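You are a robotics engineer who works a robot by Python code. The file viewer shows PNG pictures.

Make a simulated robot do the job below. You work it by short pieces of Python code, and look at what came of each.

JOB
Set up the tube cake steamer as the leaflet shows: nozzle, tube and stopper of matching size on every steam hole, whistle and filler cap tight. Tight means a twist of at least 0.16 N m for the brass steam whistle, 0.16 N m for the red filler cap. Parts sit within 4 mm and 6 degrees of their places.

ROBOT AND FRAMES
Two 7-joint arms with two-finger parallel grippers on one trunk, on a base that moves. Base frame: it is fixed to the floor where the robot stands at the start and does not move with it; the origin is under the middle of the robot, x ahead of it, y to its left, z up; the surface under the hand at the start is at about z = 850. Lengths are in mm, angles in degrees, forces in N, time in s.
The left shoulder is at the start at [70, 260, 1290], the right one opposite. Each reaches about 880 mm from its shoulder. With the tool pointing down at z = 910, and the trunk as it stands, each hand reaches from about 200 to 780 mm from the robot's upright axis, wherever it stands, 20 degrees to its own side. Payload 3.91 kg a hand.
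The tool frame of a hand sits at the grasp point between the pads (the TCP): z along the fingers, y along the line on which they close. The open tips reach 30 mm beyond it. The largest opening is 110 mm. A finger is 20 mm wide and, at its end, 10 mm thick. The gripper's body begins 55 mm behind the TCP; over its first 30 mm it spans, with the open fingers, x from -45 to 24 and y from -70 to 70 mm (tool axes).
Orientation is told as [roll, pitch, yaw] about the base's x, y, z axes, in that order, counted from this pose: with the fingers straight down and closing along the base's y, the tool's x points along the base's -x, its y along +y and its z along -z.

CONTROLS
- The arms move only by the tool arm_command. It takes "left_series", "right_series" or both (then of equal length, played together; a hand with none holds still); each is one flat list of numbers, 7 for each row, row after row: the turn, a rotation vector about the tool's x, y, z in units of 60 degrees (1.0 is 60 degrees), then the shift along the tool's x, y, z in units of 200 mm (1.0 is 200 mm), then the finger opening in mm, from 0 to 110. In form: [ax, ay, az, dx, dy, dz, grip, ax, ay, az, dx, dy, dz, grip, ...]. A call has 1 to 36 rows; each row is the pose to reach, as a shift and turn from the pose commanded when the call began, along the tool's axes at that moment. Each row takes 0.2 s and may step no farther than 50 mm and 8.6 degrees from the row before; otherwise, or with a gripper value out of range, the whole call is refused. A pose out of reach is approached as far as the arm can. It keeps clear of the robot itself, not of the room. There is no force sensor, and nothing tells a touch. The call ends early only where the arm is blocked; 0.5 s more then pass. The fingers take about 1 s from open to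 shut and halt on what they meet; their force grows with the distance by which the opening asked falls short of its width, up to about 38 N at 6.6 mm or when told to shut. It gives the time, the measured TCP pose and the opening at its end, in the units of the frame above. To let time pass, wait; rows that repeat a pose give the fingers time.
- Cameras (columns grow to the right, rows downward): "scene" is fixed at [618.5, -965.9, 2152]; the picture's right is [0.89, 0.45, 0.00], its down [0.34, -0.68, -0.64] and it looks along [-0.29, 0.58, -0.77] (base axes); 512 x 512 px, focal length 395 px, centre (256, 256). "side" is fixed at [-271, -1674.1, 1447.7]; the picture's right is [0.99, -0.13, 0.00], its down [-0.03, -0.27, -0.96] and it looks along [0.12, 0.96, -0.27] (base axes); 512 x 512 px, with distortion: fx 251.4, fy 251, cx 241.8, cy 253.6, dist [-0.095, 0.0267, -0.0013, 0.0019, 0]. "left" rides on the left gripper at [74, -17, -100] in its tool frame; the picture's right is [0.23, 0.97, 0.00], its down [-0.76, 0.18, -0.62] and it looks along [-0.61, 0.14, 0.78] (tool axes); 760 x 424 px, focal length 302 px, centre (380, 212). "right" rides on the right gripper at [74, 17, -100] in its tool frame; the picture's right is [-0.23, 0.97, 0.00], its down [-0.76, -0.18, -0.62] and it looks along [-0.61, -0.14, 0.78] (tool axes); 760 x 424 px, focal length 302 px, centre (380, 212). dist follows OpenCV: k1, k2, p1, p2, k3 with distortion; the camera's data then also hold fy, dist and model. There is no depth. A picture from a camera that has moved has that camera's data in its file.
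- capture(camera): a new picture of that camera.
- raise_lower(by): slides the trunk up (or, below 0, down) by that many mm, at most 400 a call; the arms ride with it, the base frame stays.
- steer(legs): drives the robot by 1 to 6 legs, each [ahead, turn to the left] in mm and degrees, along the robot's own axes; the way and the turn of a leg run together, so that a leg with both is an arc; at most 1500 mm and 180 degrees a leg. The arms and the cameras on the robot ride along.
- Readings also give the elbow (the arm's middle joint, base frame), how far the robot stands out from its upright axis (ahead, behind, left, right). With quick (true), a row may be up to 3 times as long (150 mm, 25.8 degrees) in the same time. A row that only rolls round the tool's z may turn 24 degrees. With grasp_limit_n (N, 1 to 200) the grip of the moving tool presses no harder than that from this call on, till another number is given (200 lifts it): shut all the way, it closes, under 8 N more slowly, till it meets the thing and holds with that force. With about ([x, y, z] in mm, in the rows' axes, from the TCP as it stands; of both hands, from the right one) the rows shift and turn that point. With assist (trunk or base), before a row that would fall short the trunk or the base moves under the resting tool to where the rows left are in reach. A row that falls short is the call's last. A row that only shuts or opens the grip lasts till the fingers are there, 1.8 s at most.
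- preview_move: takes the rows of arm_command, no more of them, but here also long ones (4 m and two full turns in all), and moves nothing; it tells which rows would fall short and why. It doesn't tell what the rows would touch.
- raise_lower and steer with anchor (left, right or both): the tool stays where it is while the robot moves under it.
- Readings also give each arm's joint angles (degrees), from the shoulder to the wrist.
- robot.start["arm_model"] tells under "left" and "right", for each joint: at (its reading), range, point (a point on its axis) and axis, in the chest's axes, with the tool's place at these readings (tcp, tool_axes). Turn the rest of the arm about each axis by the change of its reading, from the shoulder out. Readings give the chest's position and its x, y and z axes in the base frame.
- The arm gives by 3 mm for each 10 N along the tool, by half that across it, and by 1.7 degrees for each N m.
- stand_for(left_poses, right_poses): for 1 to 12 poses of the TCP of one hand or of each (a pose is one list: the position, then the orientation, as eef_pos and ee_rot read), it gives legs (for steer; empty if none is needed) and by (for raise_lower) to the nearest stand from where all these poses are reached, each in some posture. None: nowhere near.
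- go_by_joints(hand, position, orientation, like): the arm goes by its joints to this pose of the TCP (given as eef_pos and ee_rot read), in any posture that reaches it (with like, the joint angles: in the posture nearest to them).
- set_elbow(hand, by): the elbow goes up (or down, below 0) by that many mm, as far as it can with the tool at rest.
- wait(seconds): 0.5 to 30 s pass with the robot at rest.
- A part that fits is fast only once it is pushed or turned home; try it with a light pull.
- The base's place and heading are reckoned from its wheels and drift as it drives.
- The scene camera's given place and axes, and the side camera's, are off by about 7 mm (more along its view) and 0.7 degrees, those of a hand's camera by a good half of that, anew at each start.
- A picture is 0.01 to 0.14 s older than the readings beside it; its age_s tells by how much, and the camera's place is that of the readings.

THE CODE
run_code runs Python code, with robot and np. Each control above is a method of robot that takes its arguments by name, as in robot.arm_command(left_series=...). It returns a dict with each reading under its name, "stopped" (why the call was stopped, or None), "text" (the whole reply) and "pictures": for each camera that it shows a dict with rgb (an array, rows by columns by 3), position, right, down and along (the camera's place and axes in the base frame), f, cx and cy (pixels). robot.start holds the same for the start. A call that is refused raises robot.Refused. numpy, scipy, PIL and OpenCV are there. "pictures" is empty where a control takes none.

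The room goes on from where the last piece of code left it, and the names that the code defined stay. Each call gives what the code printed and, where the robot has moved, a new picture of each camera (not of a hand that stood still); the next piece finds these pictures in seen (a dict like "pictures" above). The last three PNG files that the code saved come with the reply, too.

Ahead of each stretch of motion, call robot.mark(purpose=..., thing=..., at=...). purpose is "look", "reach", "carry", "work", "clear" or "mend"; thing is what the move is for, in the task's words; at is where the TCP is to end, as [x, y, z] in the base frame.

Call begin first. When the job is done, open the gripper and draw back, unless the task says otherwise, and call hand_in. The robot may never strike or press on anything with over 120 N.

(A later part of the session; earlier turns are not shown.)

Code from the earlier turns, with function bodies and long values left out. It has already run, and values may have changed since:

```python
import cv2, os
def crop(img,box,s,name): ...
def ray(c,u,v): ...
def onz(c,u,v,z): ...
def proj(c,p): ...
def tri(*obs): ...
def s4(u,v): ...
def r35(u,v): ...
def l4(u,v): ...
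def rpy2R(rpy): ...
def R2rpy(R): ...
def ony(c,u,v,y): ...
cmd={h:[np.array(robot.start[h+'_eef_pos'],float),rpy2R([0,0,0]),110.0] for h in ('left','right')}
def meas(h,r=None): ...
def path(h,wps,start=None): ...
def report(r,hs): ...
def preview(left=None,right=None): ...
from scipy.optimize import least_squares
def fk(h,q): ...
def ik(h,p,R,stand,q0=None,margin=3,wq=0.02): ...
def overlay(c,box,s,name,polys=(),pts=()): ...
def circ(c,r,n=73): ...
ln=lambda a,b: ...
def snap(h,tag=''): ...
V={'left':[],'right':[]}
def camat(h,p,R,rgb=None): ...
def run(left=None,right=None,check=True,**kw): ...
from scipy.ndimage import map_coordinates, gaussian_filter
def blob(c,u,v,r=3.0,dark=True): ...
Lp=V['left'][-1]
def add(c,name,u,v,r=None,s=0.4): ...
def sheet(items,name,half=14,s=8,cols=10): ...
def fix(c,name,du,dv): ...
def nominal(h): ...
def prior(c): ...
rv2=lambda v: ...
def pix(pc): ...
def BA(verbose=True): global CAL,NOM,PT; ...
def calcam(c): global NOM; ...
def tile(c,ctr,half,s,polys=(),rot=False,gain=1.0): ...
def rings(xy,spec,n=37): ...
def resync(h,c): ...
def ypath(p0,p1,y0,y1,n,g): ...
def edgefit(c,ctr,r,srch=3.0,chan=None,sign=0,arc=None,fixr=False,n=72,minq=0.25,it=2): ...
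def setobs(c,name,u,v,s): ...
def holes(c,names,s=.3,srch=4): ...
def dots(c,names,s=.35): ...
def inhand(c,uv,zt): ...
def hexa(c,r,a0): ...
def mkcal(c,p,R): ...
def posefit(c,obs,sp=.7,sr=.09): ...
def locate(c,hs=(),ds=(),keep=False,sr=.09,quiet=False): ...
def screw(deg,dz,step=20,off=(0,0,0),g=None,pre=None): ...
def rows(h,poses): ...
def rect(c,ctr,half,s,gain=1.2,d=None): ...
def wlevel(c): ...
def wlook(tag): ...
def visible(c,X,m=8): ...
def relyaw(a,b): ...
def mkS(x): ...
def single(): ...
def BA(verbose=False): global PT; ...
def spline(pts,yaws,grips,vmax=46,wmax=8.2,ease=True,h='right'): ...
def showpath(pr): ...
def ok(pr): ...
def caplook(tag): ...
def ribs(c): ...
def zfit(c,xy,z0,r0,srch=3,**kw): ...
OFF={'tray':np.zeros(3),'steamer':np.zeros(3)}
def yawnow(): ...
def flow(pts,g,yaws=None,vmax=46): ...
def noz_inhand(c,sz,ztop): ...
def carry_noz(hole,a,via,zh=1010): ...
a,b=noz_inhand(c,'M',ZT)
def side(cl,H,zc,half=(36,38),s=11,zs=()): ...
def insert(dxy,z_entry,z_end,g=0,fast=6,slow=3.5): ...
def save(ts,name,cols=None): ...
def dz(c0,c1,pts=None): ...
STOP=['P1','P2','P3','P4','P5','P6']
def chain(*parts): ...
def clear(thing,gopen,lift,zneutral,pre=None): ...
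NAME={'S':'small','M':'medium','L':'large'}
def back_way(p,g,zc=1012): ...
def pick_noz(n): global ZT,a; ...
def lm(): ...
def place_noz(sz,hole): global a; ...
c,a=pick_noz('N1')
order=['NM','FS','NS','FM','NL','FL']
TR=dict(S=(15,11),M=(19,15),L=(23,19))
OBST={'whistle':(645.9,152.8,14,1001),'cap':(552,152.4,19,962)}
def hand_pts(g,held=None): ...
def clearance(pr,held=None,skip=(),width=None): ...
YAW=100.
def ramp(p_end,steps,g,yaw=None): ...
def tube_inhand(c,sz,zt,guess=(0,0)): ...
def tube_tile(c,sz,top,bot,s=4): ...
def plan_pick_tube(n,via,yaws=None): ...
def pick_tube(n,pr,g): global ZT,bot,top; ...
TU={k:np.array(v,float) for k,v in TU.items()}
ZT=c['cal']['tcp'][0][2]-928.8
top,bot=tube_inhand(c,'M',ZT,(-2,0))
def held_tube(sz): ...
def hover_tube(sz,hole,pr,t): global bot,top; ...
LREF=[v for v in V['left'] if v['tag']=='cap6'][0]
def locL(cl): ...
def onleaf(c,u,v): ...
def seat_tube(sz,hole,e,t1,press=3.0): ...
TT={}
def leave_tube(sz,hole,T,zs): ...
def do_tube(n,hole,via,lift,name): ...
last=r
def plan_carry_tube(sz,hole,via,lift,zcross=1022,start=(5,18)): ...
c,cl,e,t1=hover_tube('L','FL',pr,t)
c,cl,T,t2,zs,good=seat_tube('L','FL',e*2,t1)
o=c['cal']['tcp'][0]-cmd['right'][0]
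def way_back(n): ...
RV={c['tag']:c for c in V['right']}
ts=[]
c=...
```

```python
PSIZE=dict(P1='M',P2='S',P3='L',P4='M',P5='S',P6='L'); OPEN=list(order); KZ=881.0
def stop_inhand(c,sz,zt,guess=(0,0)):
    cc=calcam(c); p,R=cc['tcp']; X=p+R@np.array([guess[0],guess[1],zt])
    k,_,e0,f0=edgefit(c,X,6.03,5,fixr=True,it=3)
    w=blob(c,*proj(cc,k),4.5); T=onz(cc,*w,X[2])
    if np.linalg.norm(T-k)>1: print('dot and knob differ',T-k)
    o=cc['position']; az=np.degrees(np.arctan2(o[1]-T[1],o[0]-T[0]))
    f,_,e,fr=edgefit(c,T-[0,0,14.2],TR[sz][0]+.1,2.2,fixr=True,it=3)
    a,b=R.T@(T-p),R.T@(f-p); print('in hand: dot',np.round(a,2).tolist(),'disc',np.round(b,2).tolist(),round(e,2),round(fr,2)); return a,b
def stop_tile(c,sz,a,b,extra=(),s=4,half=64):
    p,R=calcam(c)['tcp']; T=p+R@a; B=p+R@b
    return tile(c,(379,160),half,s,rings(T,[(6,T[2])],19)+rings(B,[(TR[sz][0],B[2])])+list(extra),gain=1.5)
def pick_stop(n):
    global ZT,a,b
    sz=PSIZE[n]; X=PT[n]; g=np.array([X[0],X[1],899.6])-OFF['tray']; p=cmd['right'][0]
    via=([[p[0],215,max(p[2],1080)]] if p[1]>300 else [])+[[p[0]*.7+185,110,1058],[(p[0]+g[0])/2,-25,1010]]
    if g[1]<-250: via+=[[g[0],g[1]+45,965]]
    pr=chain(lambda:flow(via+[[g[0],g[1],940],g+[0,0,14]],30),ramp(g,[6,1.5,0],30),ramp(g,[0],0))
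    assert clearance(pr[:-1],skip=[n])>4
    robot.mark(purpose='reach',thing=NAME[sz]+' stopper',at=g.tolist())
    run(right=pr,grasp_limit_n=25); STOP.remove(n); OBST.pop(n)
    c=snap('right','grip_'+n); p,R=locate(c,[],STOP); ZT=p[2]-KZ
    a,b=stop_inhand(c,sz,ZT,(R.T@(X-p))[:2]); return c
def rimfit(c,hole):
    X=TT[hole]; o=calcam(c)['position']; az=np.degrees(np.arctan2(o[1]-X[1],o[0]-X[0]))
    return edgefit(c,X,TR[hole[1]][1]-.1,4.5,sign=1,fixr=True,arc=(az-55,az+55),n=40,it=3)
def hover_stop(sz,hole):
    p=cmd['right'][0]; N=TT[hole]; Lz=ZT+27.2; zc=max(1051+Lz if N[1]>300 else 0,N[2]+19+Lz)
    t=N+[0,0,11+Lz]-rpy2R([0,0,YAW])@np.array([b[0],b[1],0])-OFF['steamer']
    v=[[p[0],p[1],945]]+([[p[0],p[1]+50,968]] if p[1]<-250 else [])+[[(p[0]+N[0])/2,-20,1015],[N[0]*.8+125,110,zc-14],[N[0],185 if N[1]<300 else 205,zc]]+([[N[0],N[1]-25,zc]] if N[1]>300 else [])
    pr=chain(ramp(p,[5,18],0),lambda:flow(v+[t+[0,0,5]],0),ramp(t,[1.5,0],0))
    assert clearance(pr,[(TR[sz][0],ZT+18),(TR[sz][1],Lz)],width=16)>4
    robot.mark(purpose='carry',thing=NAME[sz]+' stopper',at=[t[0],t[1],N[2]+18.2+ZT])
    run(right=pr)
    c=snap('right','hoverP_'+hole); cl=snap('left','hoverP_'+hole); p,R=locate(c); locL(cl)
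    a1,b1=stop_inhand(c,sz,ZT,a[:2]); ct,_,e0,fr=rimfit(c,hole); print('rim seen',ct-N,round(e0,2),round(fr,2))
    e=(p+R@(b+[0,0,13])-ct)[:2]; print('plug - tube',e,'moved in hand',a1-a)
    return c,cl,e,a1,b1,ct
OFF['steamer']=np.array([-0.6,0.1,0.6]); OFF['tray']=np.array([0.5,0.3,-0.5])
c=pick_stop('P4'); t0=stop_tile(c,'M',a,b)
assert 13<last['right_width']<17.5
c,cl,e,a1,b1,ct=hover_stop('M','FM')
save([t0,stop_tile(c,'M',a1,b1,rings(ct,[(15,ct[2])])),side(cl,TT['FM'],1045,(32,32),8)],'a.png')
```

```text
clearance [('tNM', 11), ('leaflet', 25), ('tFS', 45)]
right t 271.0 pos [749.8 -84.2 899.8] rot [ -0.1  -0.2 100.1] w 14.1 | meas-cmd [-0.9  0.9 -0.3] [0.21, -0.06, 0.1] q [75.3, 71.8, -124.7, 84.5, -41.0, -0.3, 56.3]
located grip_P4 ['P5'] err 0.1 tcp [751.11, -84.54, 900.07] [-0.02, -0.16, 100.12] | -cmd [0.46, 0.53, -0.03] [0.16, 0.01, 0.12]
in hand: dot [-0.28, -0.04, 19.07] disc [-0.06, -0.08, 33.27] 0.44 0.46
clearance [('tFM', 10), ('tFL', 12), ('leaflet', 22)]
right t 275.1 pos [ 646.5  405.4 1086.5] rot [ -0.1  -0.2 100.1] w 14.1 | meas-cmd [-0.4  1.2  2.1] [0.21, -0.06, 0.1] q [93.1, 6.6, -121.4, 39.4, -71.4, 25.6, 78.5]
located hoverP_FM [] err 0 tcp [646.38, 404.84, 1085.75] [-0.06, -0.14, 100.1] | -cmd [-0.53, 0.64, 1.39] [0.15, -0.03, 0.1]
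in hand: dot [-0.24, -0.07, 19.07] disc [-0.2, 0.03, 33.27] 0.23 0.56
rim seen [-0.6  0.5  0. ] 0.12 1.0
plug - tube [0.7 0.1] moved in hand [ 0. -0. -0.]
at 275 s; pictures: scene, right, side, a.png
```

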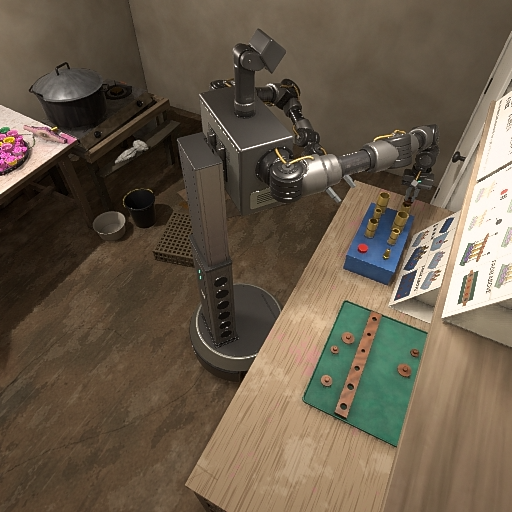

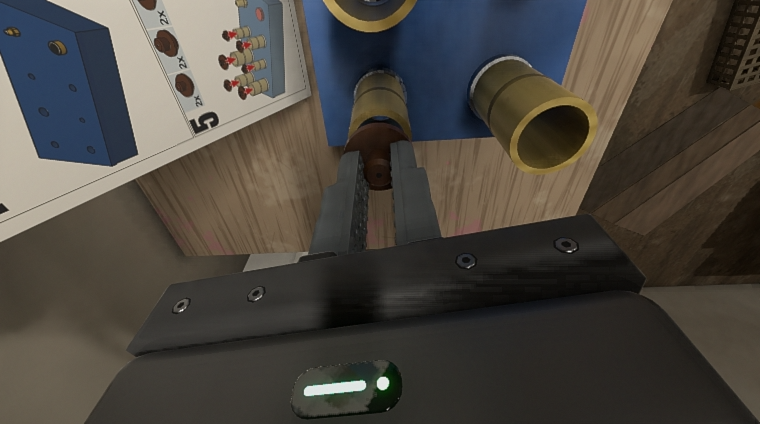

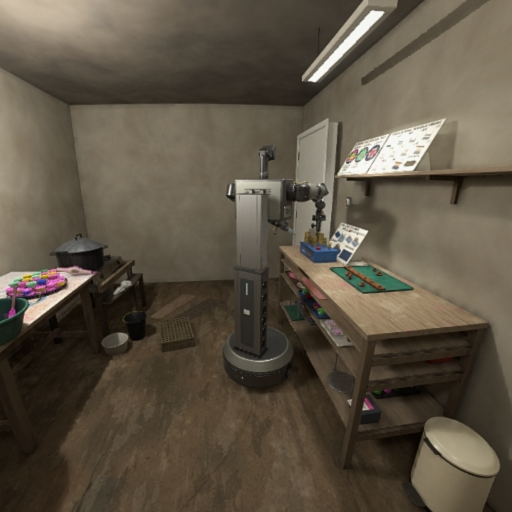

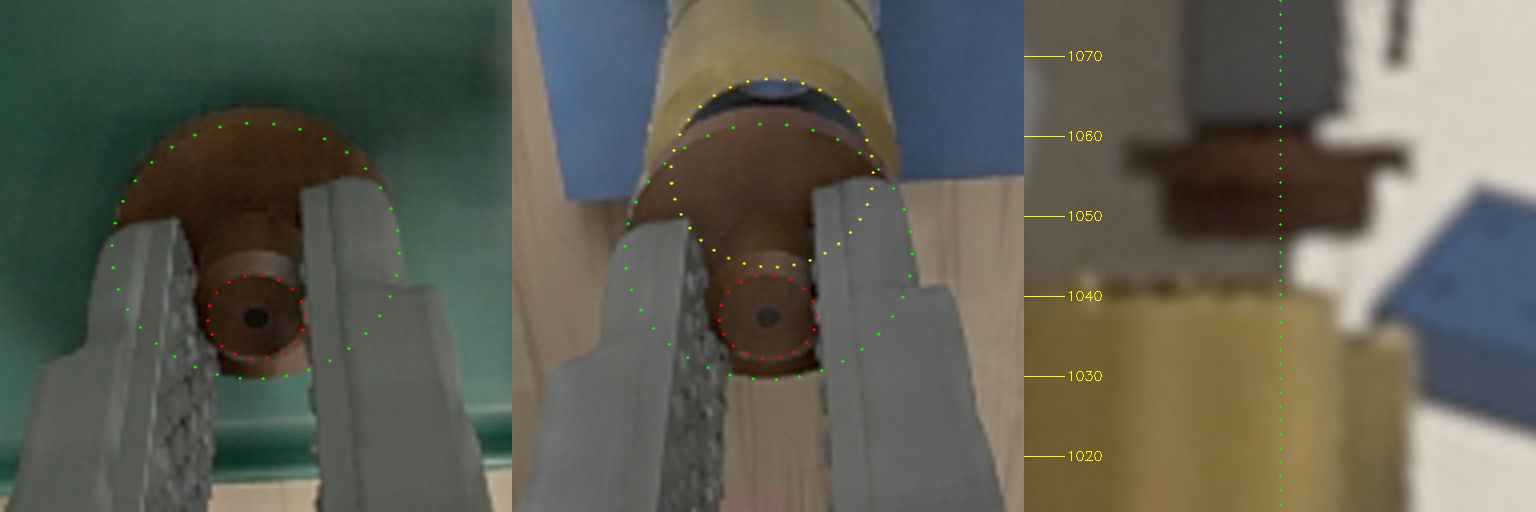

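```python
print(last['left_eef_pos'],last['left_ee_rot'],last['left_joint angles'],last['chest position']); print(locL(cl),cl['cal']['tcp'][0],R2rpy(cl['cal']['tcp'][1]),LREF['cal']['tcp'][0])
cl.pop('cal')
pol=[circ(TT[h],TR[h[1]][0],25) for h in order]
save([tile(cl,(380,130),130,3.6,pol+[np.array([PT['cNL'],PT['cFL']])],rot=True),tile(LREF,(380,130),130,3.6,[np.array([PT['cNL'],PT['cFL']])],rot=True)],'a.png')
```

```text
[384.1, 333.1, 1064.3] [-0.4, -58.9, -11.4] [72.4, 22.5, -112.2, 113.3, -0.4, -33.5, 77.5] [54.0, 0.0, 1394.3]
(array([ 2.7,  2.6,  7.4, -0. , -0.1,  0.1]), np.int64(1)) [ 386.8  334.7 1069.7] [ -0.4 -59.  -11.5] [ 384.1  332.1 1062.4]
at 275 s; pictures: a.png
```

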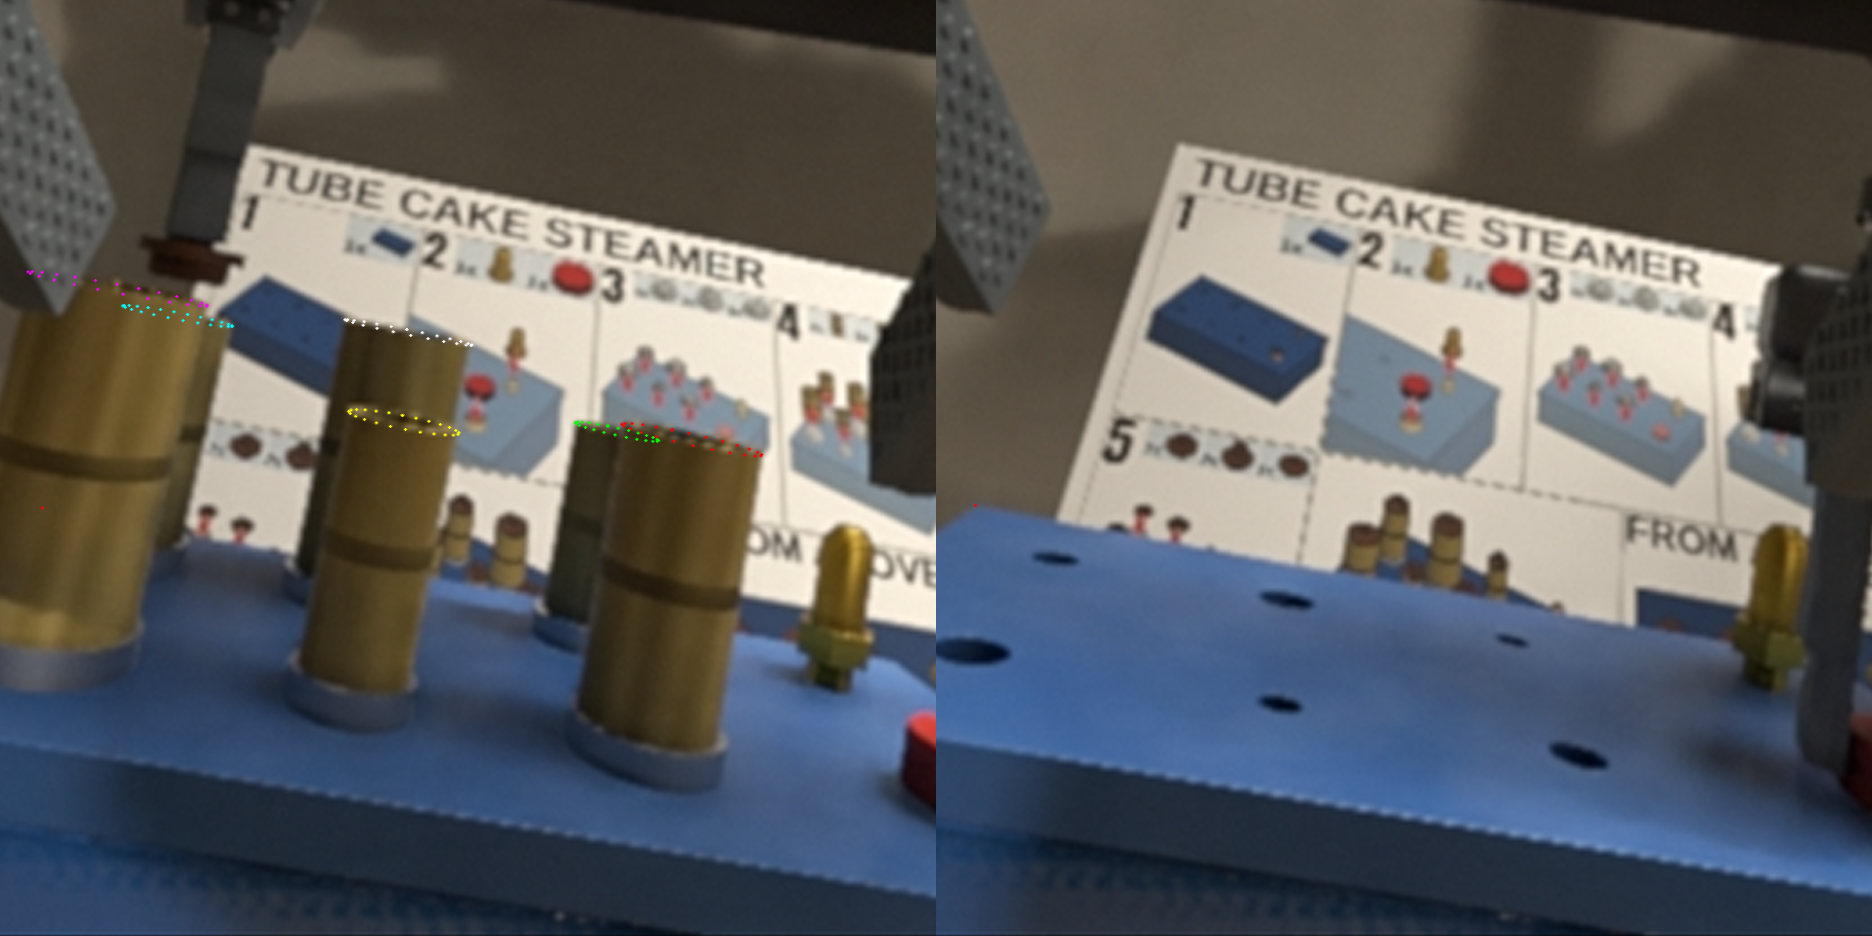

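```python
g0=cv2.cvtColor(LREF['rgb'],cv2.COLOR_RGB2GRAY); mk=np.zeros_like(g0); mk[150:222,290:445]=255
LEAF=np.array([onleaf(LREF['cal'],*(q[0]+.5)) for q in cv2.goodFeaturesToTrack(g0,60,.05,5,mask=mk)])
def locL(cl):
    g1=cv2.cvtColor(cl['rgb'],cv2.COLOR_RGB2GRAY)
    X=np.vstack([LEAF,[PT['cNL']]*5,[[501.4,446.4,928]]*5]); uv=proj(LREF['cal'],X).astype(np.float32)-.5
    w,st,er=cv2.calcOpticalFlowPyrLK(g0,g1,uv.reshape(-1,1,2),None,winSize=(11,11),maxLevel=1,criteria=(3,50,.001)); w=w.reshape(-1,2)+.5
    d=w-uv-.5; near=np.linalg.norm(d,axis=1)<2.5; good=near&(np.linalg.norm(d-np.median(d[near],0),axis=1)<.7)
    p,R=LREF['cal']['tcp']
    s=least_squares(lambda x:np.r_[((proj(mkcal(cl,p+x[:3],rv2(x[3:])@R),X[good])-w[good])/.4).ravel(),x[:3]/.7,x[3:]/.07],np.zeros(6),loss='soft_l1')
    cl['cal']=mkcal(cl,p+s.x[:3],rv2(s.x[3:])@R); return s.x,good.sum()
print(locL(cl)); t0=side(cl,TT['FM'],1042,(32,32),8)
def seat_stop(sz,hole,e,a1,press=3.0):
    N=TT[hole]; zs=N[2]+18.2+ZT-OFF['steamer'][2]
    run(right=insert(-e*.45,zs+12,zs-press,fast=4,slow=3.8))
    c=snap('right','inP_'+hole); cl=snap('left','inP_'+hole); p,R=locate(c); locL(cl)
    a2,b2=stop_inhand(c,sz,ZT,a[:2]); T=p+R@a2; print('knob',T,'want z',round(N[2]+18.2,1),'from tube',(T-N)[:2],'moved in hand',a2-a1)
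    return c,cl,T,a2,b2,zs,abs(T[2]-N[2]-18.2)<1.6 and np.linalg.norm(a2-a1)<1.2
c,cl,T,a2,b2,zs,good=seat_stop('M','FM',e,a1); print(good)
save([t0,side(cl,TT['FM'],1042,(32,32),8),stop_tile(c,'M',a2,b2)],'a.png')
```

```text
(array([ 0.2, -0.1,  0.2,  0. , -0. , -0. ]), np.int64(56))
right t 276.8 pos [ 645.2  404.9 1065.2] rot [ -0.2  -0.3 100.1] w 14.1 | meas-cmd [-1.4  0.8  3.8] [0.33, -0.14, 0.1] q [90.8, 5.9, -121.9, 37.5, -69.8, 25.2, 78.2]
located inP_FM [] err 0 tcp [645.8, 404.15, 1065.65] [-0.18, -0.21, 100.05] | -cmd [-0.81, 0.0, 4.29] [0.24, -0.14, 0.05]
in hand: dot [-0.24, -0.06, 19.07] disc [0.04, 0.3, 33.26] 0.39 0.37
knob [ 645.9  404.5 1046.6] want z 1045.9 from tube [-0.5  0.1] moved in hand [-0.  0. -0.]
True
at 277 s; pictures: scene, right, side, a.png
```

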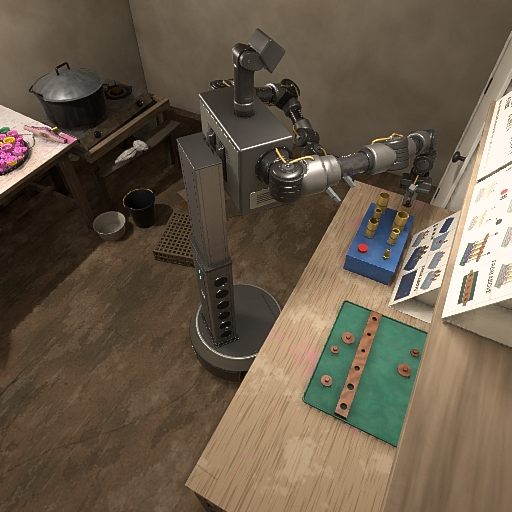

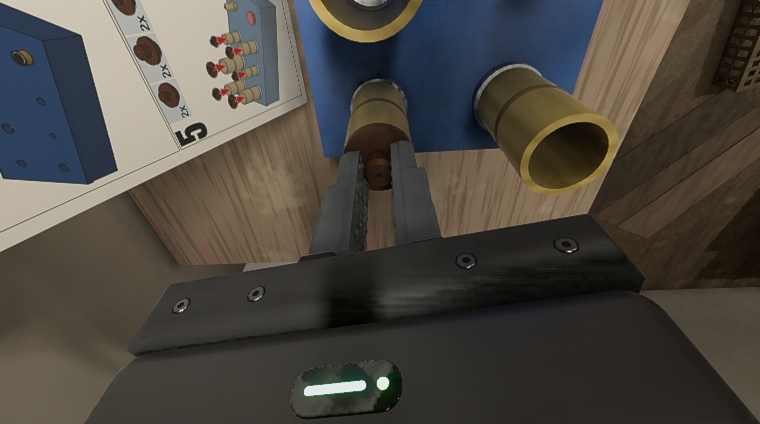

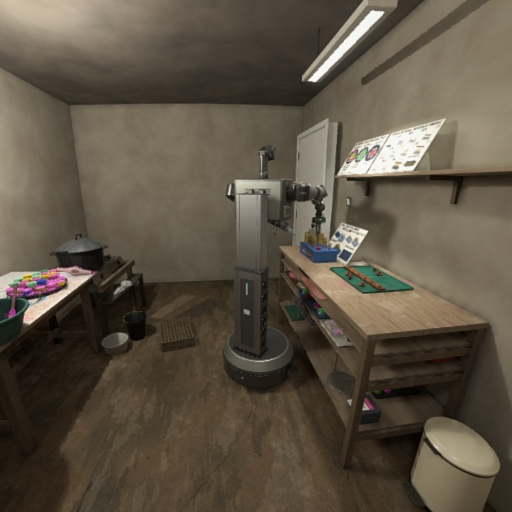

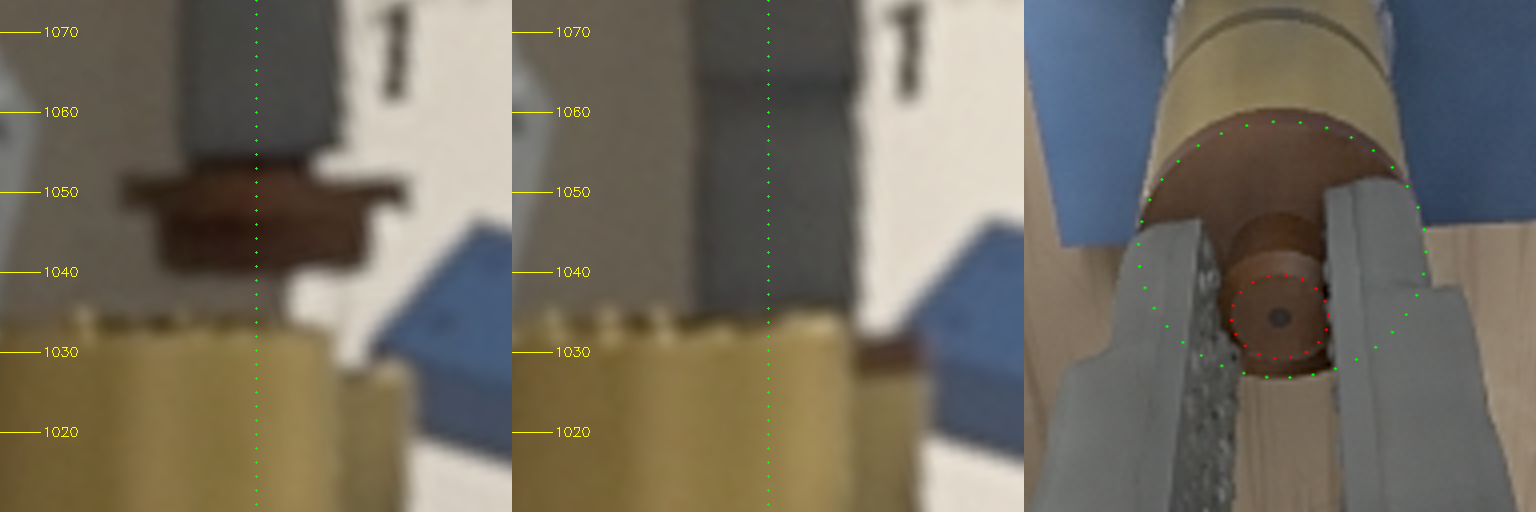

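```python
KN={}
def leave_stop(sz,hole,T,zs):
    clear(NAME[sz]+' stopper',30,[8,20,28],zs)
    c=snap('right','leftP_'+hole); locate(c); z=TT[hole][2]+18.2
    k,_,e0,f0=edgefit(c,[T[0],T[1],z],6.03,4,fixr=True,it=3); KN[hole]=k; print('stopper sits',k,'from hole',(k-PT[hole])[:2],round(f0,2))
    OBST['t'+hole]=(TT[hole][0],TT[hole][1],TR[sz][0],TT[hole][2]+4); OBST['k'+hole]=(k[0],k[1],8,z)
    return tile(c,k-[0,0,15],56,4,rings(k,[(6,z)],19),gain=1.5)
def do_stop(n,hole,name):
    sz=PSIZE[n]; assert sz==hole[1]
    c=pick_stop(n)
    if not(13<last['right_width']<17.5 and abs(a[0])<3.5 and np.linalg.norm(a[:2]-b[:2])<1.2): save([stop_tile(c,sz,a,b)],name); raise RuntimeError('look at the grip')
    c,cl,e,a1,b1,ct=hover_stop(sz,hole); zc=TT[hole][2]+12
    ts=[side(cl,TT[hole],zc,(30,32),7),stop_tile(c,sz,a1,b1,rings(ct,[(TR[sz][1],ct[2])]),3.5)]
    if np.linalg.norm(e)>2.4 or np.linalg.norm(a1-a)>1 or np.linalg.norm(ct-TT[hole])>2.5: save(ts,name); raise RuntimeError('look first')
    c,cl,T,a2,b2,zs,good=seat_stop(sz,hole,e,a1); ts+=[side(cl,TT[hole],zc,(30,32),7)]
    if not good: save(ts+[stop_tile(c,sz,a2,b2,s=3.5)],name); raise RuntimeError('not seated')
    save(ts+[leave_stop(sz,hole,T,zs)],name)
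t0=leave_stop('M','FM',T,zs)
do_stop('P3','NL','a.png')
do_stop('P6','FL','b.png')
```

```text
right t 278.4 pos [ 646.5  404.  1092.4] rot [ -0.2  -0.2 100.1] w 30.4 | meas-cmd [-0.1 -0.1  0. ] [0.23, -0.16, 0.1] q [94.2, 6.9, -122.6, 41.5, -70.5, 26.4, 80.3]
located leftP_FM [] err 0 tcp [646.77, 404.37, 1092.87] [-0.11, -0.16, 100.06] | -cmd [0.16, 0.22, 0.51] [0.18, -0.08, 0.06]
stopper sits [ 645.6  404.7 1045.9] from hole [ 0.4 -0.1] 0.4
clearance [('kFM', 18), ('tFL', 25), ('P2', 28)]
right t 283.5 pos [ 626.8 -200.4  898.7] rot [ -0.1  -0.3 100.1] w 14.4 | meas-cmd [-0.8  0.7 -1.4] [0.31, -0.05, 0.1] q [66.9, 89.5, -129.5, 107.4, -28.4, -15.5, 50.9]
located grip_P3 ['P2', 'P5'] err 0.3 tcp [626.94, -201.51, 899.44] [-0.12, -0.2, 99.99] | -cmd [-0.66, -0.43, -0.66] [0.22, -0.08, -0.01]
in hand: dot [-0.08, 0.18, 18.44] disc [-0.04, 0.11, 32.64] 0.25 0.62
clearance [('tNL', 10), ('P2', 25), ('tNM', 28)]
right t 288.0 pos [ 549.3  405.1 1095. ] rot [ -0.1  -0.3 100.1] w 14.4 | meas-cmd [-1.6  0.4  1.3] [0.31, -0.05, 0.1] q [97.1, 9.1, -116.8, 66.7, -68.6, 16.3, 101.3]
located hoverP_NL [] err 0 tcp [549.86, 404.9, 1094.69] [-0.05, -0.23, 100.1] | -cmd [-1.0, 0.22, 0.95] [0.23, -0.01, 0.1]
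in hand: dot [-0.04, -0.02, 18.44] disc [-0.28, 0.14, 32.64] 0.33 0.46
rim seen [-0.2  0.   0. ] 0.08 0.5
plug - tube [-0.2  0.3] moved in hand [ 0.  -0.2  0. ]
right t 289.6 pos [ 549.6  405.6 1075.2] rot [ -0.2  -0.3 100.1] w 14.4 | meas-cmd [-1.3  1.   4.5] [0.33, -0.14, 0.1] q [94.9, 8.5, -117.3, 64.9, -67.3, 15.2, 100.6]
located inP_NL [] err 0 tcp [549.71, 405.07, 1075.0] [-0.22, -0.28, 100.06] | -cmd [-1.23, 0.52, 4.26] [0.31, -0.17, 0.06]
in hand: dot [0.0, 0.05, 18.44] disc [-0.28, 0.01, 32.64] 0.16 0.47
knob [ 549.7  405.2 1056.6] want z 1055.9 from tube [-0.4  0.4] moved in hand [0.  0.1 0. ]
right t 291.3 pos [ 549.5  405.3 1102.2] rot [ -0.1  -0.3 100.1] w 30.1 | meas-cmd [-1.4  0.7  0.5] [0.31, -0.05, 0.1] q [97.5, 9.3, -115.8, 67.1, -69.7, 16.0, 101.3]
located leftP_NL [] err 0 tcp [549.23, 404.82, 1102.18] [-0.1, -0.32, 100.09] | -cmd [-1.71, 0.27, 0.44] [0.33, -0.05, 0.09]
stopper sits [ 550.   405.8 1055.9] from hole [-1.2  1.3] 0.83
clearance [('kNL', 17), ('tNL', 30), ('leaflet', 39)]
right t 297.2 pos [ 839.8 -228.5  898. ] rot [ -0.1  -0.3 100.1] w 14.4 | meas-cmd [ 0.7 -0.3 -2.1] [0.31, -0.05, 0.1] q [65.0, 73.6, -125.9, 54.6, -32.6, 23.8, 38.8]
located grip_P6 [] err 0 tcp [840.21, -227.96, 897.8] [-0.09, -0.3, 100.1] | -cmd [1.14, 0.25, -2.3] [0.31, -0.04, 0.1]
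dot and knob differ [3.4 0.4 0. ]
in hand: dot [-0.57, -3.25, 16.81] disc [-0.57, -3.58, 31.01] 0.56 0.31
clearance [('tFL', 10), ('leaflet', 19), ('P5', 34)]
right t 301.6 pos [ 642.3  323.2 1092.2] rot [  0.1  -0.1 100. ] w 14.4 | meas-cmd [-1.3  0.3  0.1] [0.08, 0.12, 0.0] q [98.1, 24.6, -116.7, 73.9, -69.3, 13.5, 92.3]
located hoverP_FL [] err 0 tcp [642.55, 322.68, 1092.49] [0.12, -0.1, 100.0] | -cmd [-1.0, -0.21, 0.39] [0.08, 0.14, 0.0]
dot and knob differ [-4.3  1.5  0. ]
in hand: dot [-3.31, 3.98, 16.82] disc [-1.89, 4.37, 31.02] 0.47 0.36
rim seen [-0.6  0.3  0. ] 0.12 0.57
plug - tube [ 0.1 -0.6] moved in hand [-2.7  7.2  0. ]
Traceback (most recent call last):
  File "code81", line 21, in <module>
    do_stop('P6','FL','b.png')
    ~~~~~~~^^^^^^^^^^^^^^^^^^^
  File "code81", line 15, in do_stop
    if np.linalg.norm(e)>2.4 or np.linalg.norm(a1-a)>1 or np.linalg.norm(ct-TT[hole])>2.5: save(ts,name); raise RuntimeError('look first')
                                                                                                          ^^^^^^^^^^^^^^^^^^^^^^^^^^^^^^^^
RuntimeError: look first
at 302 s; pictures: scene, right, side, a.png, b.png
```

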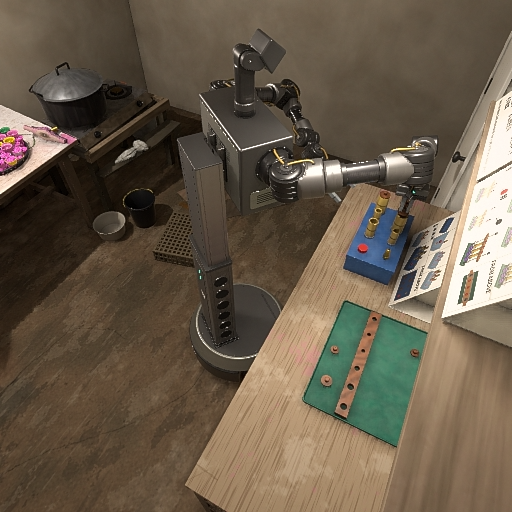

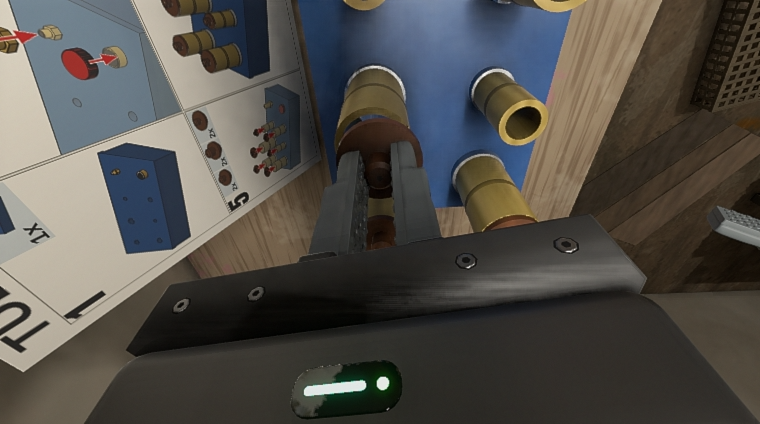

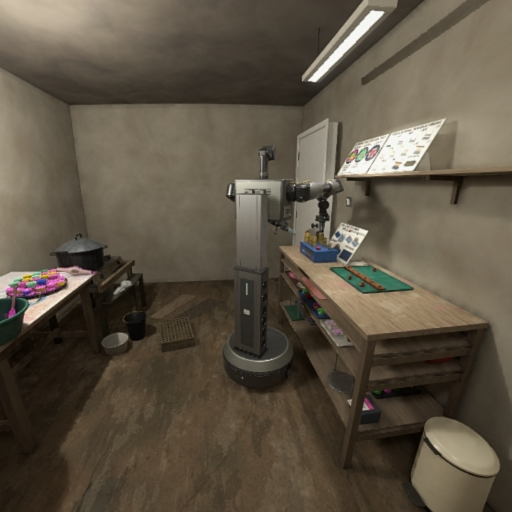

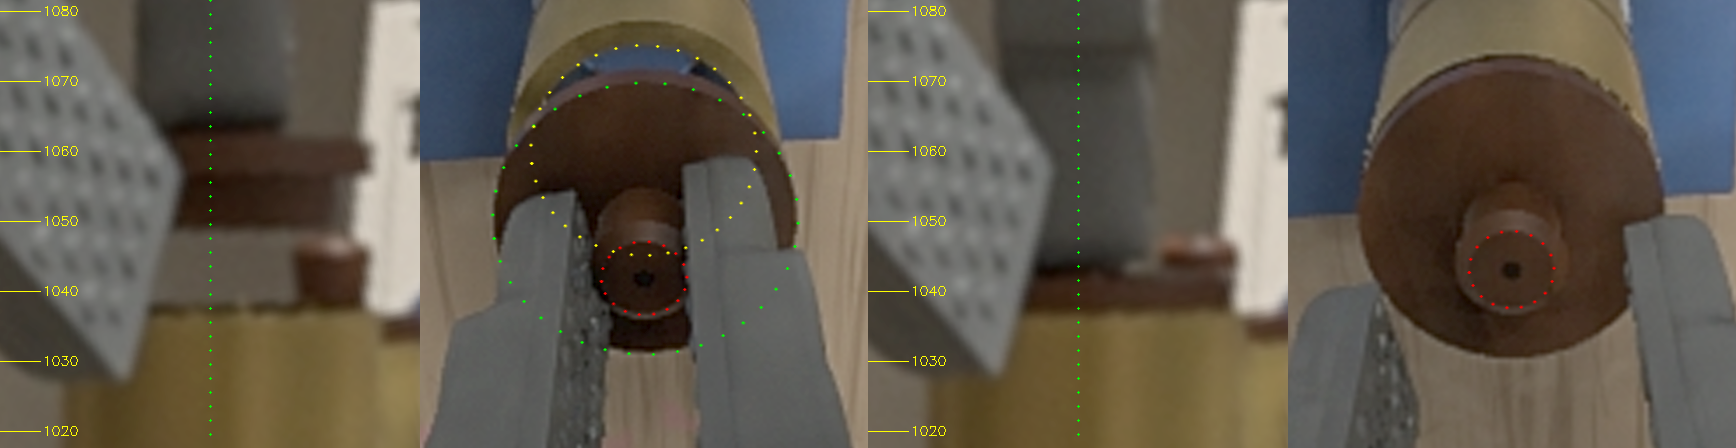

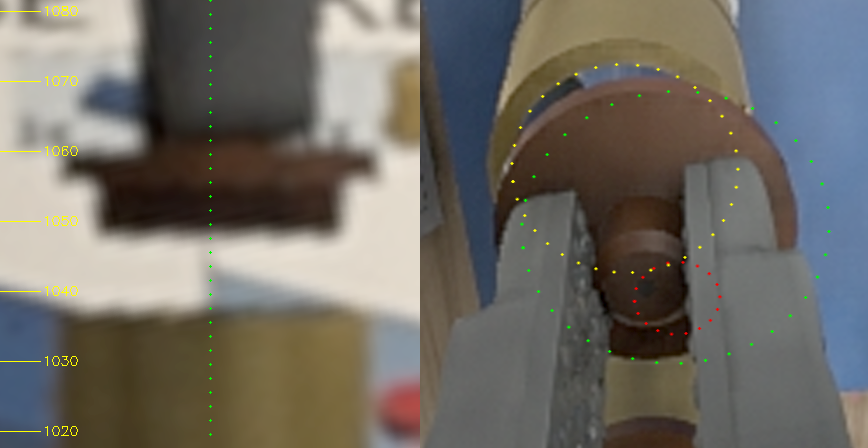

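```python
def stop_inhand(c,sz,zt,guess=(0,0)):
    """the fingers centre the knob, so only the place along the tool's x is sought: by the disc's outline and the knob's top ring"""
    t,Q=CAL['right']; cc=dict(position=t,right=Q[:,0],down=Q[:,1],along=Q[:,2],f=301.6,cx=380.,cy=212.)
    im=gaussian_filter(np.sqrt(c['rgb'].astype(float)+8),(.5,.5,0))
    def edge(x,r,z,angs):
        e=np.c_[np.cos(np.radians(angs)),np.sin(np.radians(angs)),0*angs]; ctr=np.array([x,-.05,z]); o=[]
        for rr in (r-.45,r+.45):
            uv=proj(cc,ctr+rr*e)-.5; o.append(np.stack([map_coordinates(im[...,j],[uv[:,1],uv[:,0]],order=1) for j in range(3)],-1))
        return np.linalg.norm(o[1]-o[0],axis=1).mean()
    xs=np.arange(-3,3.01,.05)+guess[0]; rd=TR[sz][0]+.1
    near=np.arange(-35,62,2.); far=np.arange(180+3,180+21,1.)
    s1=np.array([edge(x,rd,zt+18.2,near) for x in xs]); s2=np.array([edge(x,rd,zt+14.2,far) for x in xs]); s3=np.array([edge(x,6.03,zt,np.r_[np.arange(-40,60,4.),np.arange(150,230,4.)]) for x in xs])
    nz=lambda s:(s-np.median(s))/(s.max()-np.median(s))
    xd=xs[(nz(s1)+nz(s2)).argmax()]; w=np.abs(xs-xd)<1.3; xk=xs[w][s3[w].argmax()]
    print('in hand x: disc near %.2f far %.2f both %.2f knob %.2f'%(xs[s1.argmax()],xs[s2.argmax()],xd,xk))
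    return np.array([xk,-.05,zt]),np.array([xd,-.05,zt+14.2])
RV={c['tag']:c for c in V['right']}
for k,sz,z in [('grip_P4','M',19.07),('hoverP_FM','M',19.07),('inP_FM','M',19.07),('grip_P3','L',18.44),('inP_NL','L',18.44),('grip_P6','L',ZT),('hoverP_FL','L',ZT)]: print(k,end=' '); a,b=stop_inhand(RV[k],sz,z)
c=RV['hoverP_FL']; p,R=c['cal']['tcp']; ct,_,e0,fr=rimfit(c,'FL'); e=(p+R@(b+[0,0,13])-ct)[:2]; print('plug - tube',e,ct-TT['FL'])
save([stop_tile(RV['grip_P6'],'L',a,b,s=6),stop_tile(c,'L',a,b,rings(ct,[(19,ct[2])]),6)],'a.png')
```

```text
grip_P4 in hand x: disc near 0.20 far -0.00 both 0.15 knob -0.05
hoverP_FM in hand x: disc near 0.40 far 0.25 both 0.35 knob -0.80
inP_FM in hand x: disc near 0.15 far 0.15 both 0.15 knob -0.65
grip_P3 in hand x: disc near -1.60 far 0.25 both 0.25 knob -0.15
inP_NL in hand x: disc near 0.85 far 0.65 both 0.75 knob 0.15
grip_P6 in hand x: disc near -2.15 far -0.05 both -0.20 knob -0.60
hoverP_FL in hand x: disc near -0.50 far -0.00 both -0.30 knob -1.05
plug - tube [-3.3 -1.5] [-0.6  0.3  0. ]
at 302 s; pictures: a.png
```

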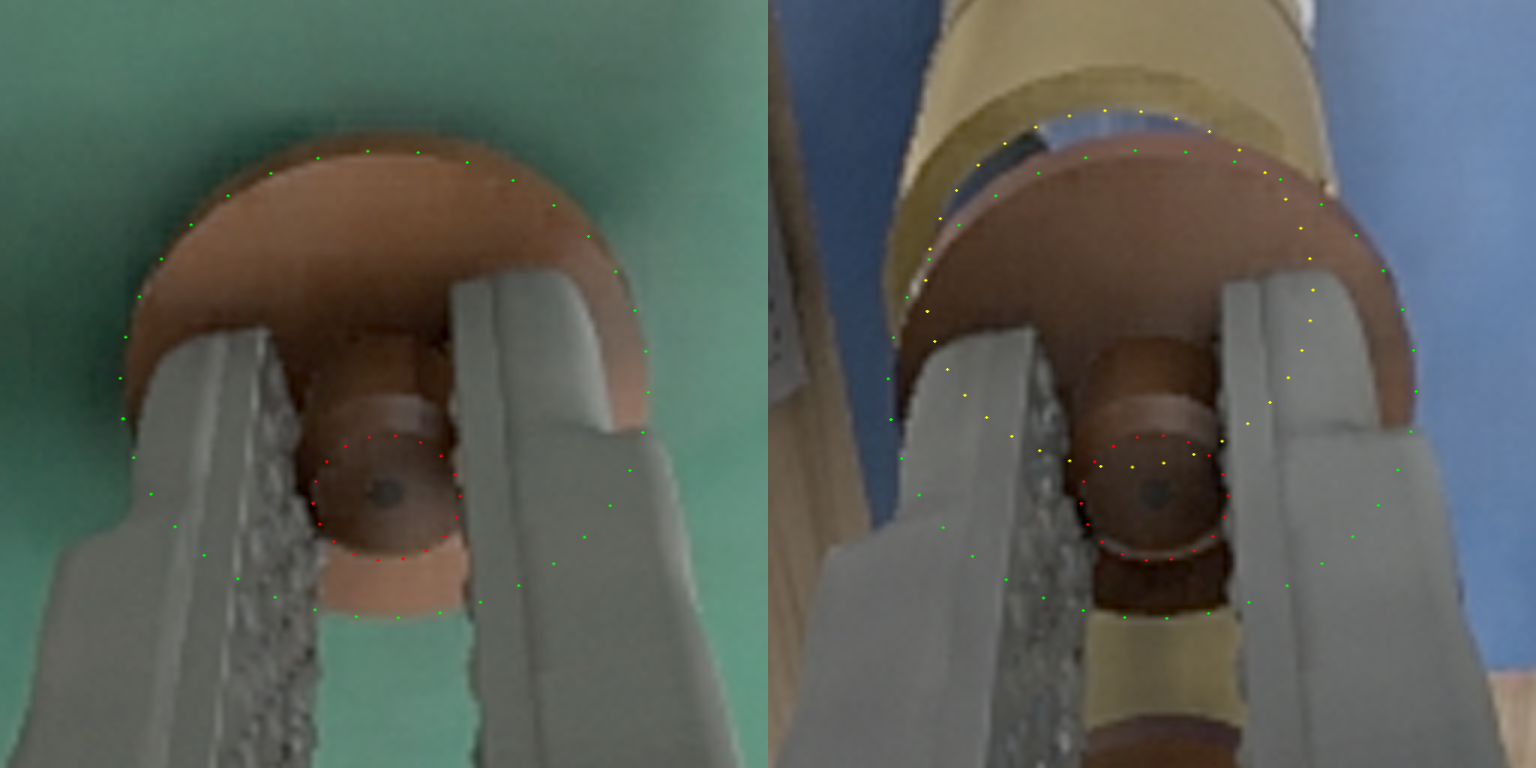

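```python
_si=stop_inhand
def stop_inhand(c,sz,zt,guess=(0,0)):
    k,d=_si(c,sz,zt,guess); x=d[0]-.2
    return np.array([x,-.05,zt]),np.array([x,-.05,zt+14.2])
a,b=stop_inhand(c,'L',ZT); a1=a.copy()
p=cmd['right'][0]; zs=TT['FL'][2]+18.2+ZT-OFF['steamer'][2]; q=p+[3.0,1.2,0]
run(right=path('right',[(q-[0,0,3],None,0,5),([q[0],q[1],zs+12],None,0,3),([q[0],q[1],zs-3],None,0,3.8)]))
c=snap('right','inP_FL'); cl=snap('left','inP_FL'); p,R=locate(c); locL(cl)
a2,b2=stop_inhand(c,'L',ZT); T=p+R@a2; print('knob',T,'want',TT['FL'][2]+18.2,(T-TT['FL'])[:2],a2-a1)
ts=[side(cl,TT['FL'],1049,(30,32),7),stop_tile(c,'L',a2,b2,s=3.5)]
if abs(T[2]-TT['FL'][2]-18.2)<1.6 and np.linalg.norm(a2-a1)<1.2: ts.append(leave_stop('L','FL',T,zs))
save(ts,'a.png')
```

```text
in hand x: disc near -0.50 far -0.00 both -0.30 knob -1.05
right t 303.2 pos [ 646.2  324.  1074.6] rot [ -0.1  -0.3 100. ] w 14.4 | meas-cmd [-0.4 -0.1  5.5] [0.31, -0.05, -0.0] q [96.0, 23.7, -118.4, 71.6, -66.7, 13.1, 91.6]
located inP_FL [] err 0 tcp [646.24, 324.26, 1074.7] [-0.12, -0.25, 100.04] | -cmd [-0.31, 0.17, 5.59] [0.27, -0.08, 0.04]
in hand x: disc near 0.15 far -0.20 both -0.00 knob -1.00
knob [ 646.3  324.5 1057.9] want 1055.9 [-0.1  0.4] [0.3 0.  0. ]
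at 303 s; pictures: scene, right, side, a.png
```

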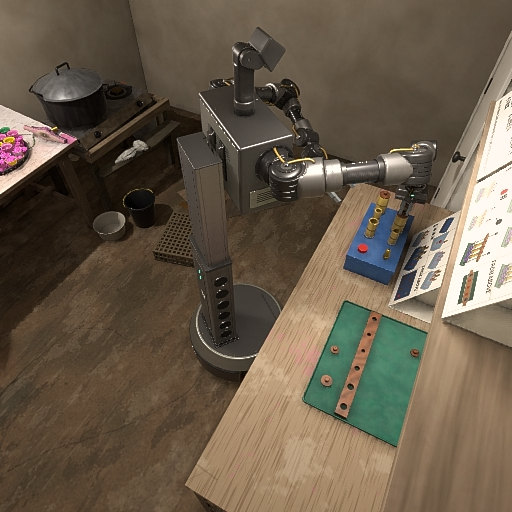

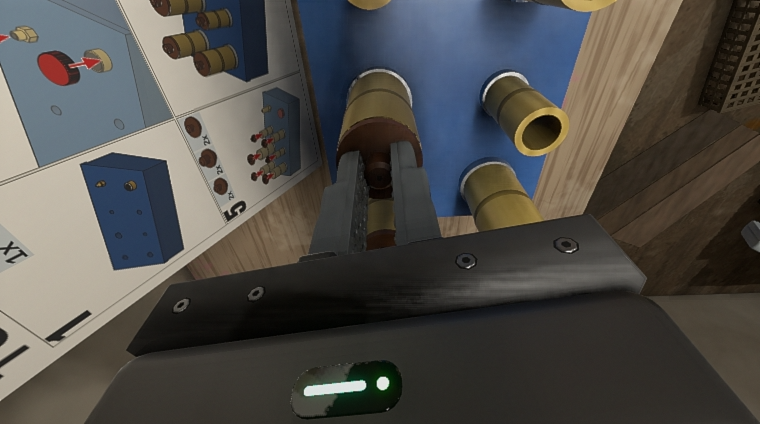

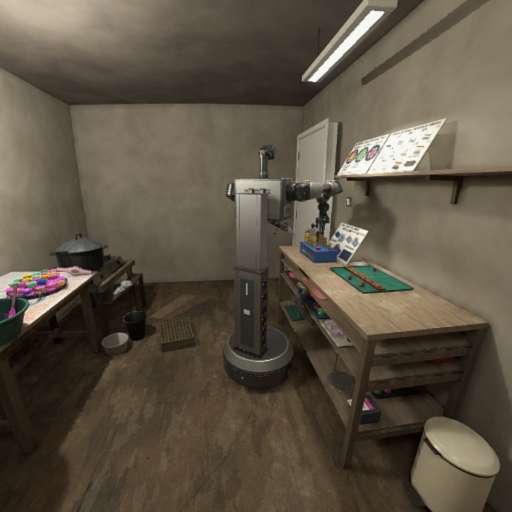

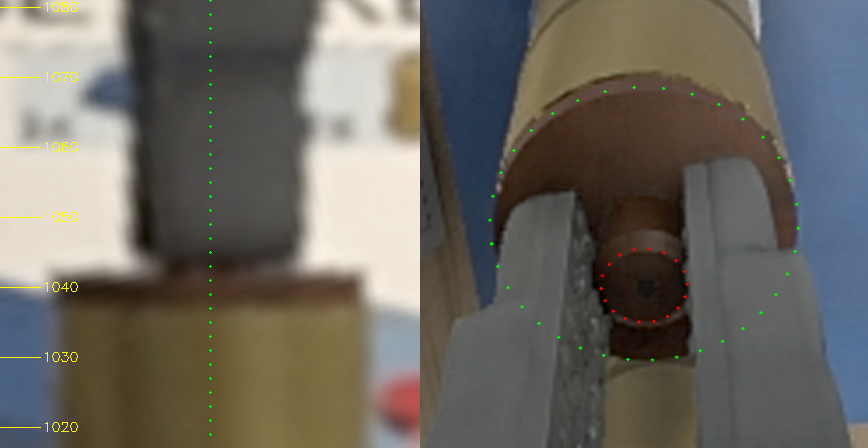

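```python
T[2]=1055.9; t0=leave_stop('L','FL',T,1073.8)
def seat_stop(sz,hole,e,a1,press=3.0):
    N=TT[hole]; zs=N[2]+18.2+ZT-OFF['steamer'][2]
    run(right=insert(-e*.45,zs+12,zs-press,fast=4,slow=3.8))
    c=snap('right','inP_'+hole); cl=snap('left','inP_'+hole); p,R=locate(c); locL(cl)
    a2,b2=stop_inhand(c,sz,ZT,a[:2]); T=p+R@a2; print('knob',T,'want z',round(N[2]+18.2,1),'from tube',(T-N)[:2],'moved in hand',a2-a1)
    return c,cl,T,a2,b2,p[2]-OFF['steamer'][2]-.3,abs(T[2]-N[2]-18.2)<2.2 and np.linalg.norm(a2-a1)<1.2
OFF['steamer']=np.array([-0.8,0.2,0.6]); OFF['tray']=np.array([0.3,0.1,-0.8])
do_stop('P2','NS','a.png')
do_stop('P5','FS','b.png')
```

```text
right t 304.9 pos [ 645.4  325.6 1103. ] rot [ -0.1  -0.3 100. ] w 30.7 | meas-cmd [-1.2  1.5  1.2] [0.31, -0.05, -0.0] q [98.8, 24.3, -117.1, 73.3, -69.4, 14.2, 92.0]
located leftP_FL [] err 0 tcp [645.83, 324.61, 1102.54] [-0.07, -0.26, 100.02] | -cmd [-0.72, 0.52, 0.74] [0.27, -0.03, 0.01]
stopper sits [ 646.1  325.5 1055.9] from hole [0.7 0.7] 0.71
clearance [('kFL', 17), ('tFL', 30), ('whistle', 32)]
right t 310.3 pos [ 601.1 -268.1  899.1] rot [  0.   -0.3 100. ] w 14.2 | meas-cmd [-0.3 -1.6 -1.3] [0.3, 0.05, 0.0] q [79.1, 98.0, -146.7, 107.5, -23.2, -14.5, 41.3]
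located grip_P2 ['P5'] err 0.2 tcp [600.97, -267.54, 899.99] [-0.08, -0.25, 100.05] | -cmd [-0.4, -1.04, -0.41] [0.26, -0.04, 0.05]
in hand x: disc near 0.63 far -0.12 both 0.43 knob 0.08
clearance [('tNS', 10), ('tNM', 21), ('tNL', 43)]
right t 314.8 pos [ 552.3  325.1 1075.3] rot [  0.   -0.3 100. ] w 14.2 | meas-cmd [-0.3  0.7  1. ] [0.3, 0.05, 0.0] q [96.7, 21.9, -114.5, 88.9, -67.9, 6.5, 109.3]
located hoverP_NS [] err 0 tcp [552.52, 325.31, 1075.02] [0.0, -0.21, 100.01] | -cmd [-0.06, 0.93, 0.73] [0.2, 0.04, 0.01]
in hand x: disc near 0.63 far -0.17 both 0.48 knob 0.03
rim seen [0.4 0.5 0. ] 0.02 1.0
plug - tube [0.3 0.4] moved in hand [0. 0. 0.]
right t 316.4 pos [ 550.6  324.4 1055.5] rot [ -0.4  -0.3 100.1] w 14.2 | meas-cmd [-1.8  0.2  4.2] [0.37, -0.34, 0.1] q [94.5, 21.4, -114.9, 87.6, -66.7, 4.7, 108.7]
located inP_NS [] err 0 tcp [550.65, 323.47, 1055.25] [-0.32, -0.28, 100.06] | -cmd [-1.78, -0.72, 3.96] [0.33, -0.27, 0.06]
in hand x: disc near 0.68 far -0.77 both 0.63 knob -0.27
knob [ 550.9  323.2 1036.3] want z 1035.9 from tube [-1.  -1.2] moved in hand [0.1 0.  0. ]
right t 318.1 pos [ 551.8  323.6 1082.3] rot [ 0.1 -0.2 99.9] w 30.6 | meas-cmd [-0.6 -0.6 -0. ] [0.18, 0.13, -0.1] q [97.8, 22.1, -114.8, 89.8, -68.0, 7.3, 109.9]
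located leftP_NS [] err 0 tcp [551.77, 323.51, 1082.55] [0.09, -0.19, 99.93] | -cmd [-0.66, -0.68, 0.2] [0.17, 0.12, -0.07]
stopper sits [ 550.   322.1 1035.9] from hole [-1.5 -2.3] 0.4
clearance [('kNS', 17), ('leaflet', 20), ('tNM', 23)]
right t 323.5 pos [ 857.4 -146.5  900.1] rot [ 0.2 -0.2 99.9] w 14.4 | meas-cmd [-0.3  0.1 -0.3] [0.16, 0.23, -0.1] q [65.6, 64.9, -120.4, 48.6, -40.2, 23.0, 39.8]
located grip_P5 [] err 0 tcp [857.34, -146.59, 900.1] [0.18, -0.2, 99.9] | -cmd [-0.32, -0.02, -0.3] [0.17, 0.21, -0.1]
in hand x: disc near 0.51 far 0.01 both 0.41 knob 0.11
clearance [('leaflet', 3), ('tFS', 10), ('whistle', 24)]
Traceback (most recent call last):
  File "code84", line 11, in <module>
    do_stop('P5','FS','b.png')
    ~~~~~~~^^^^^^^^^^^^^^^^^^^
  File "code81", line 13, in do_stop
    c,cl,e,a1,b1,ct=hover_stop(sz,hole); zc=TT[hole][2]+12
                    ~~~~~~~~~~^^^^^^^^^
  File "code78", line 33, in hover_stop
    assert clearance(pr,[(TR[sz][0],ZT+18),(TR[sz][1],Lz)],width=16)>4
           ^^^^^^^^^^^^^^^^^^^^^^^^^^^^^^^^^^^^^^^^^^^^^^^^^^^^^^^^^^^
AssertionError
at 323 s; pictures: scene, right, side, a.png
```

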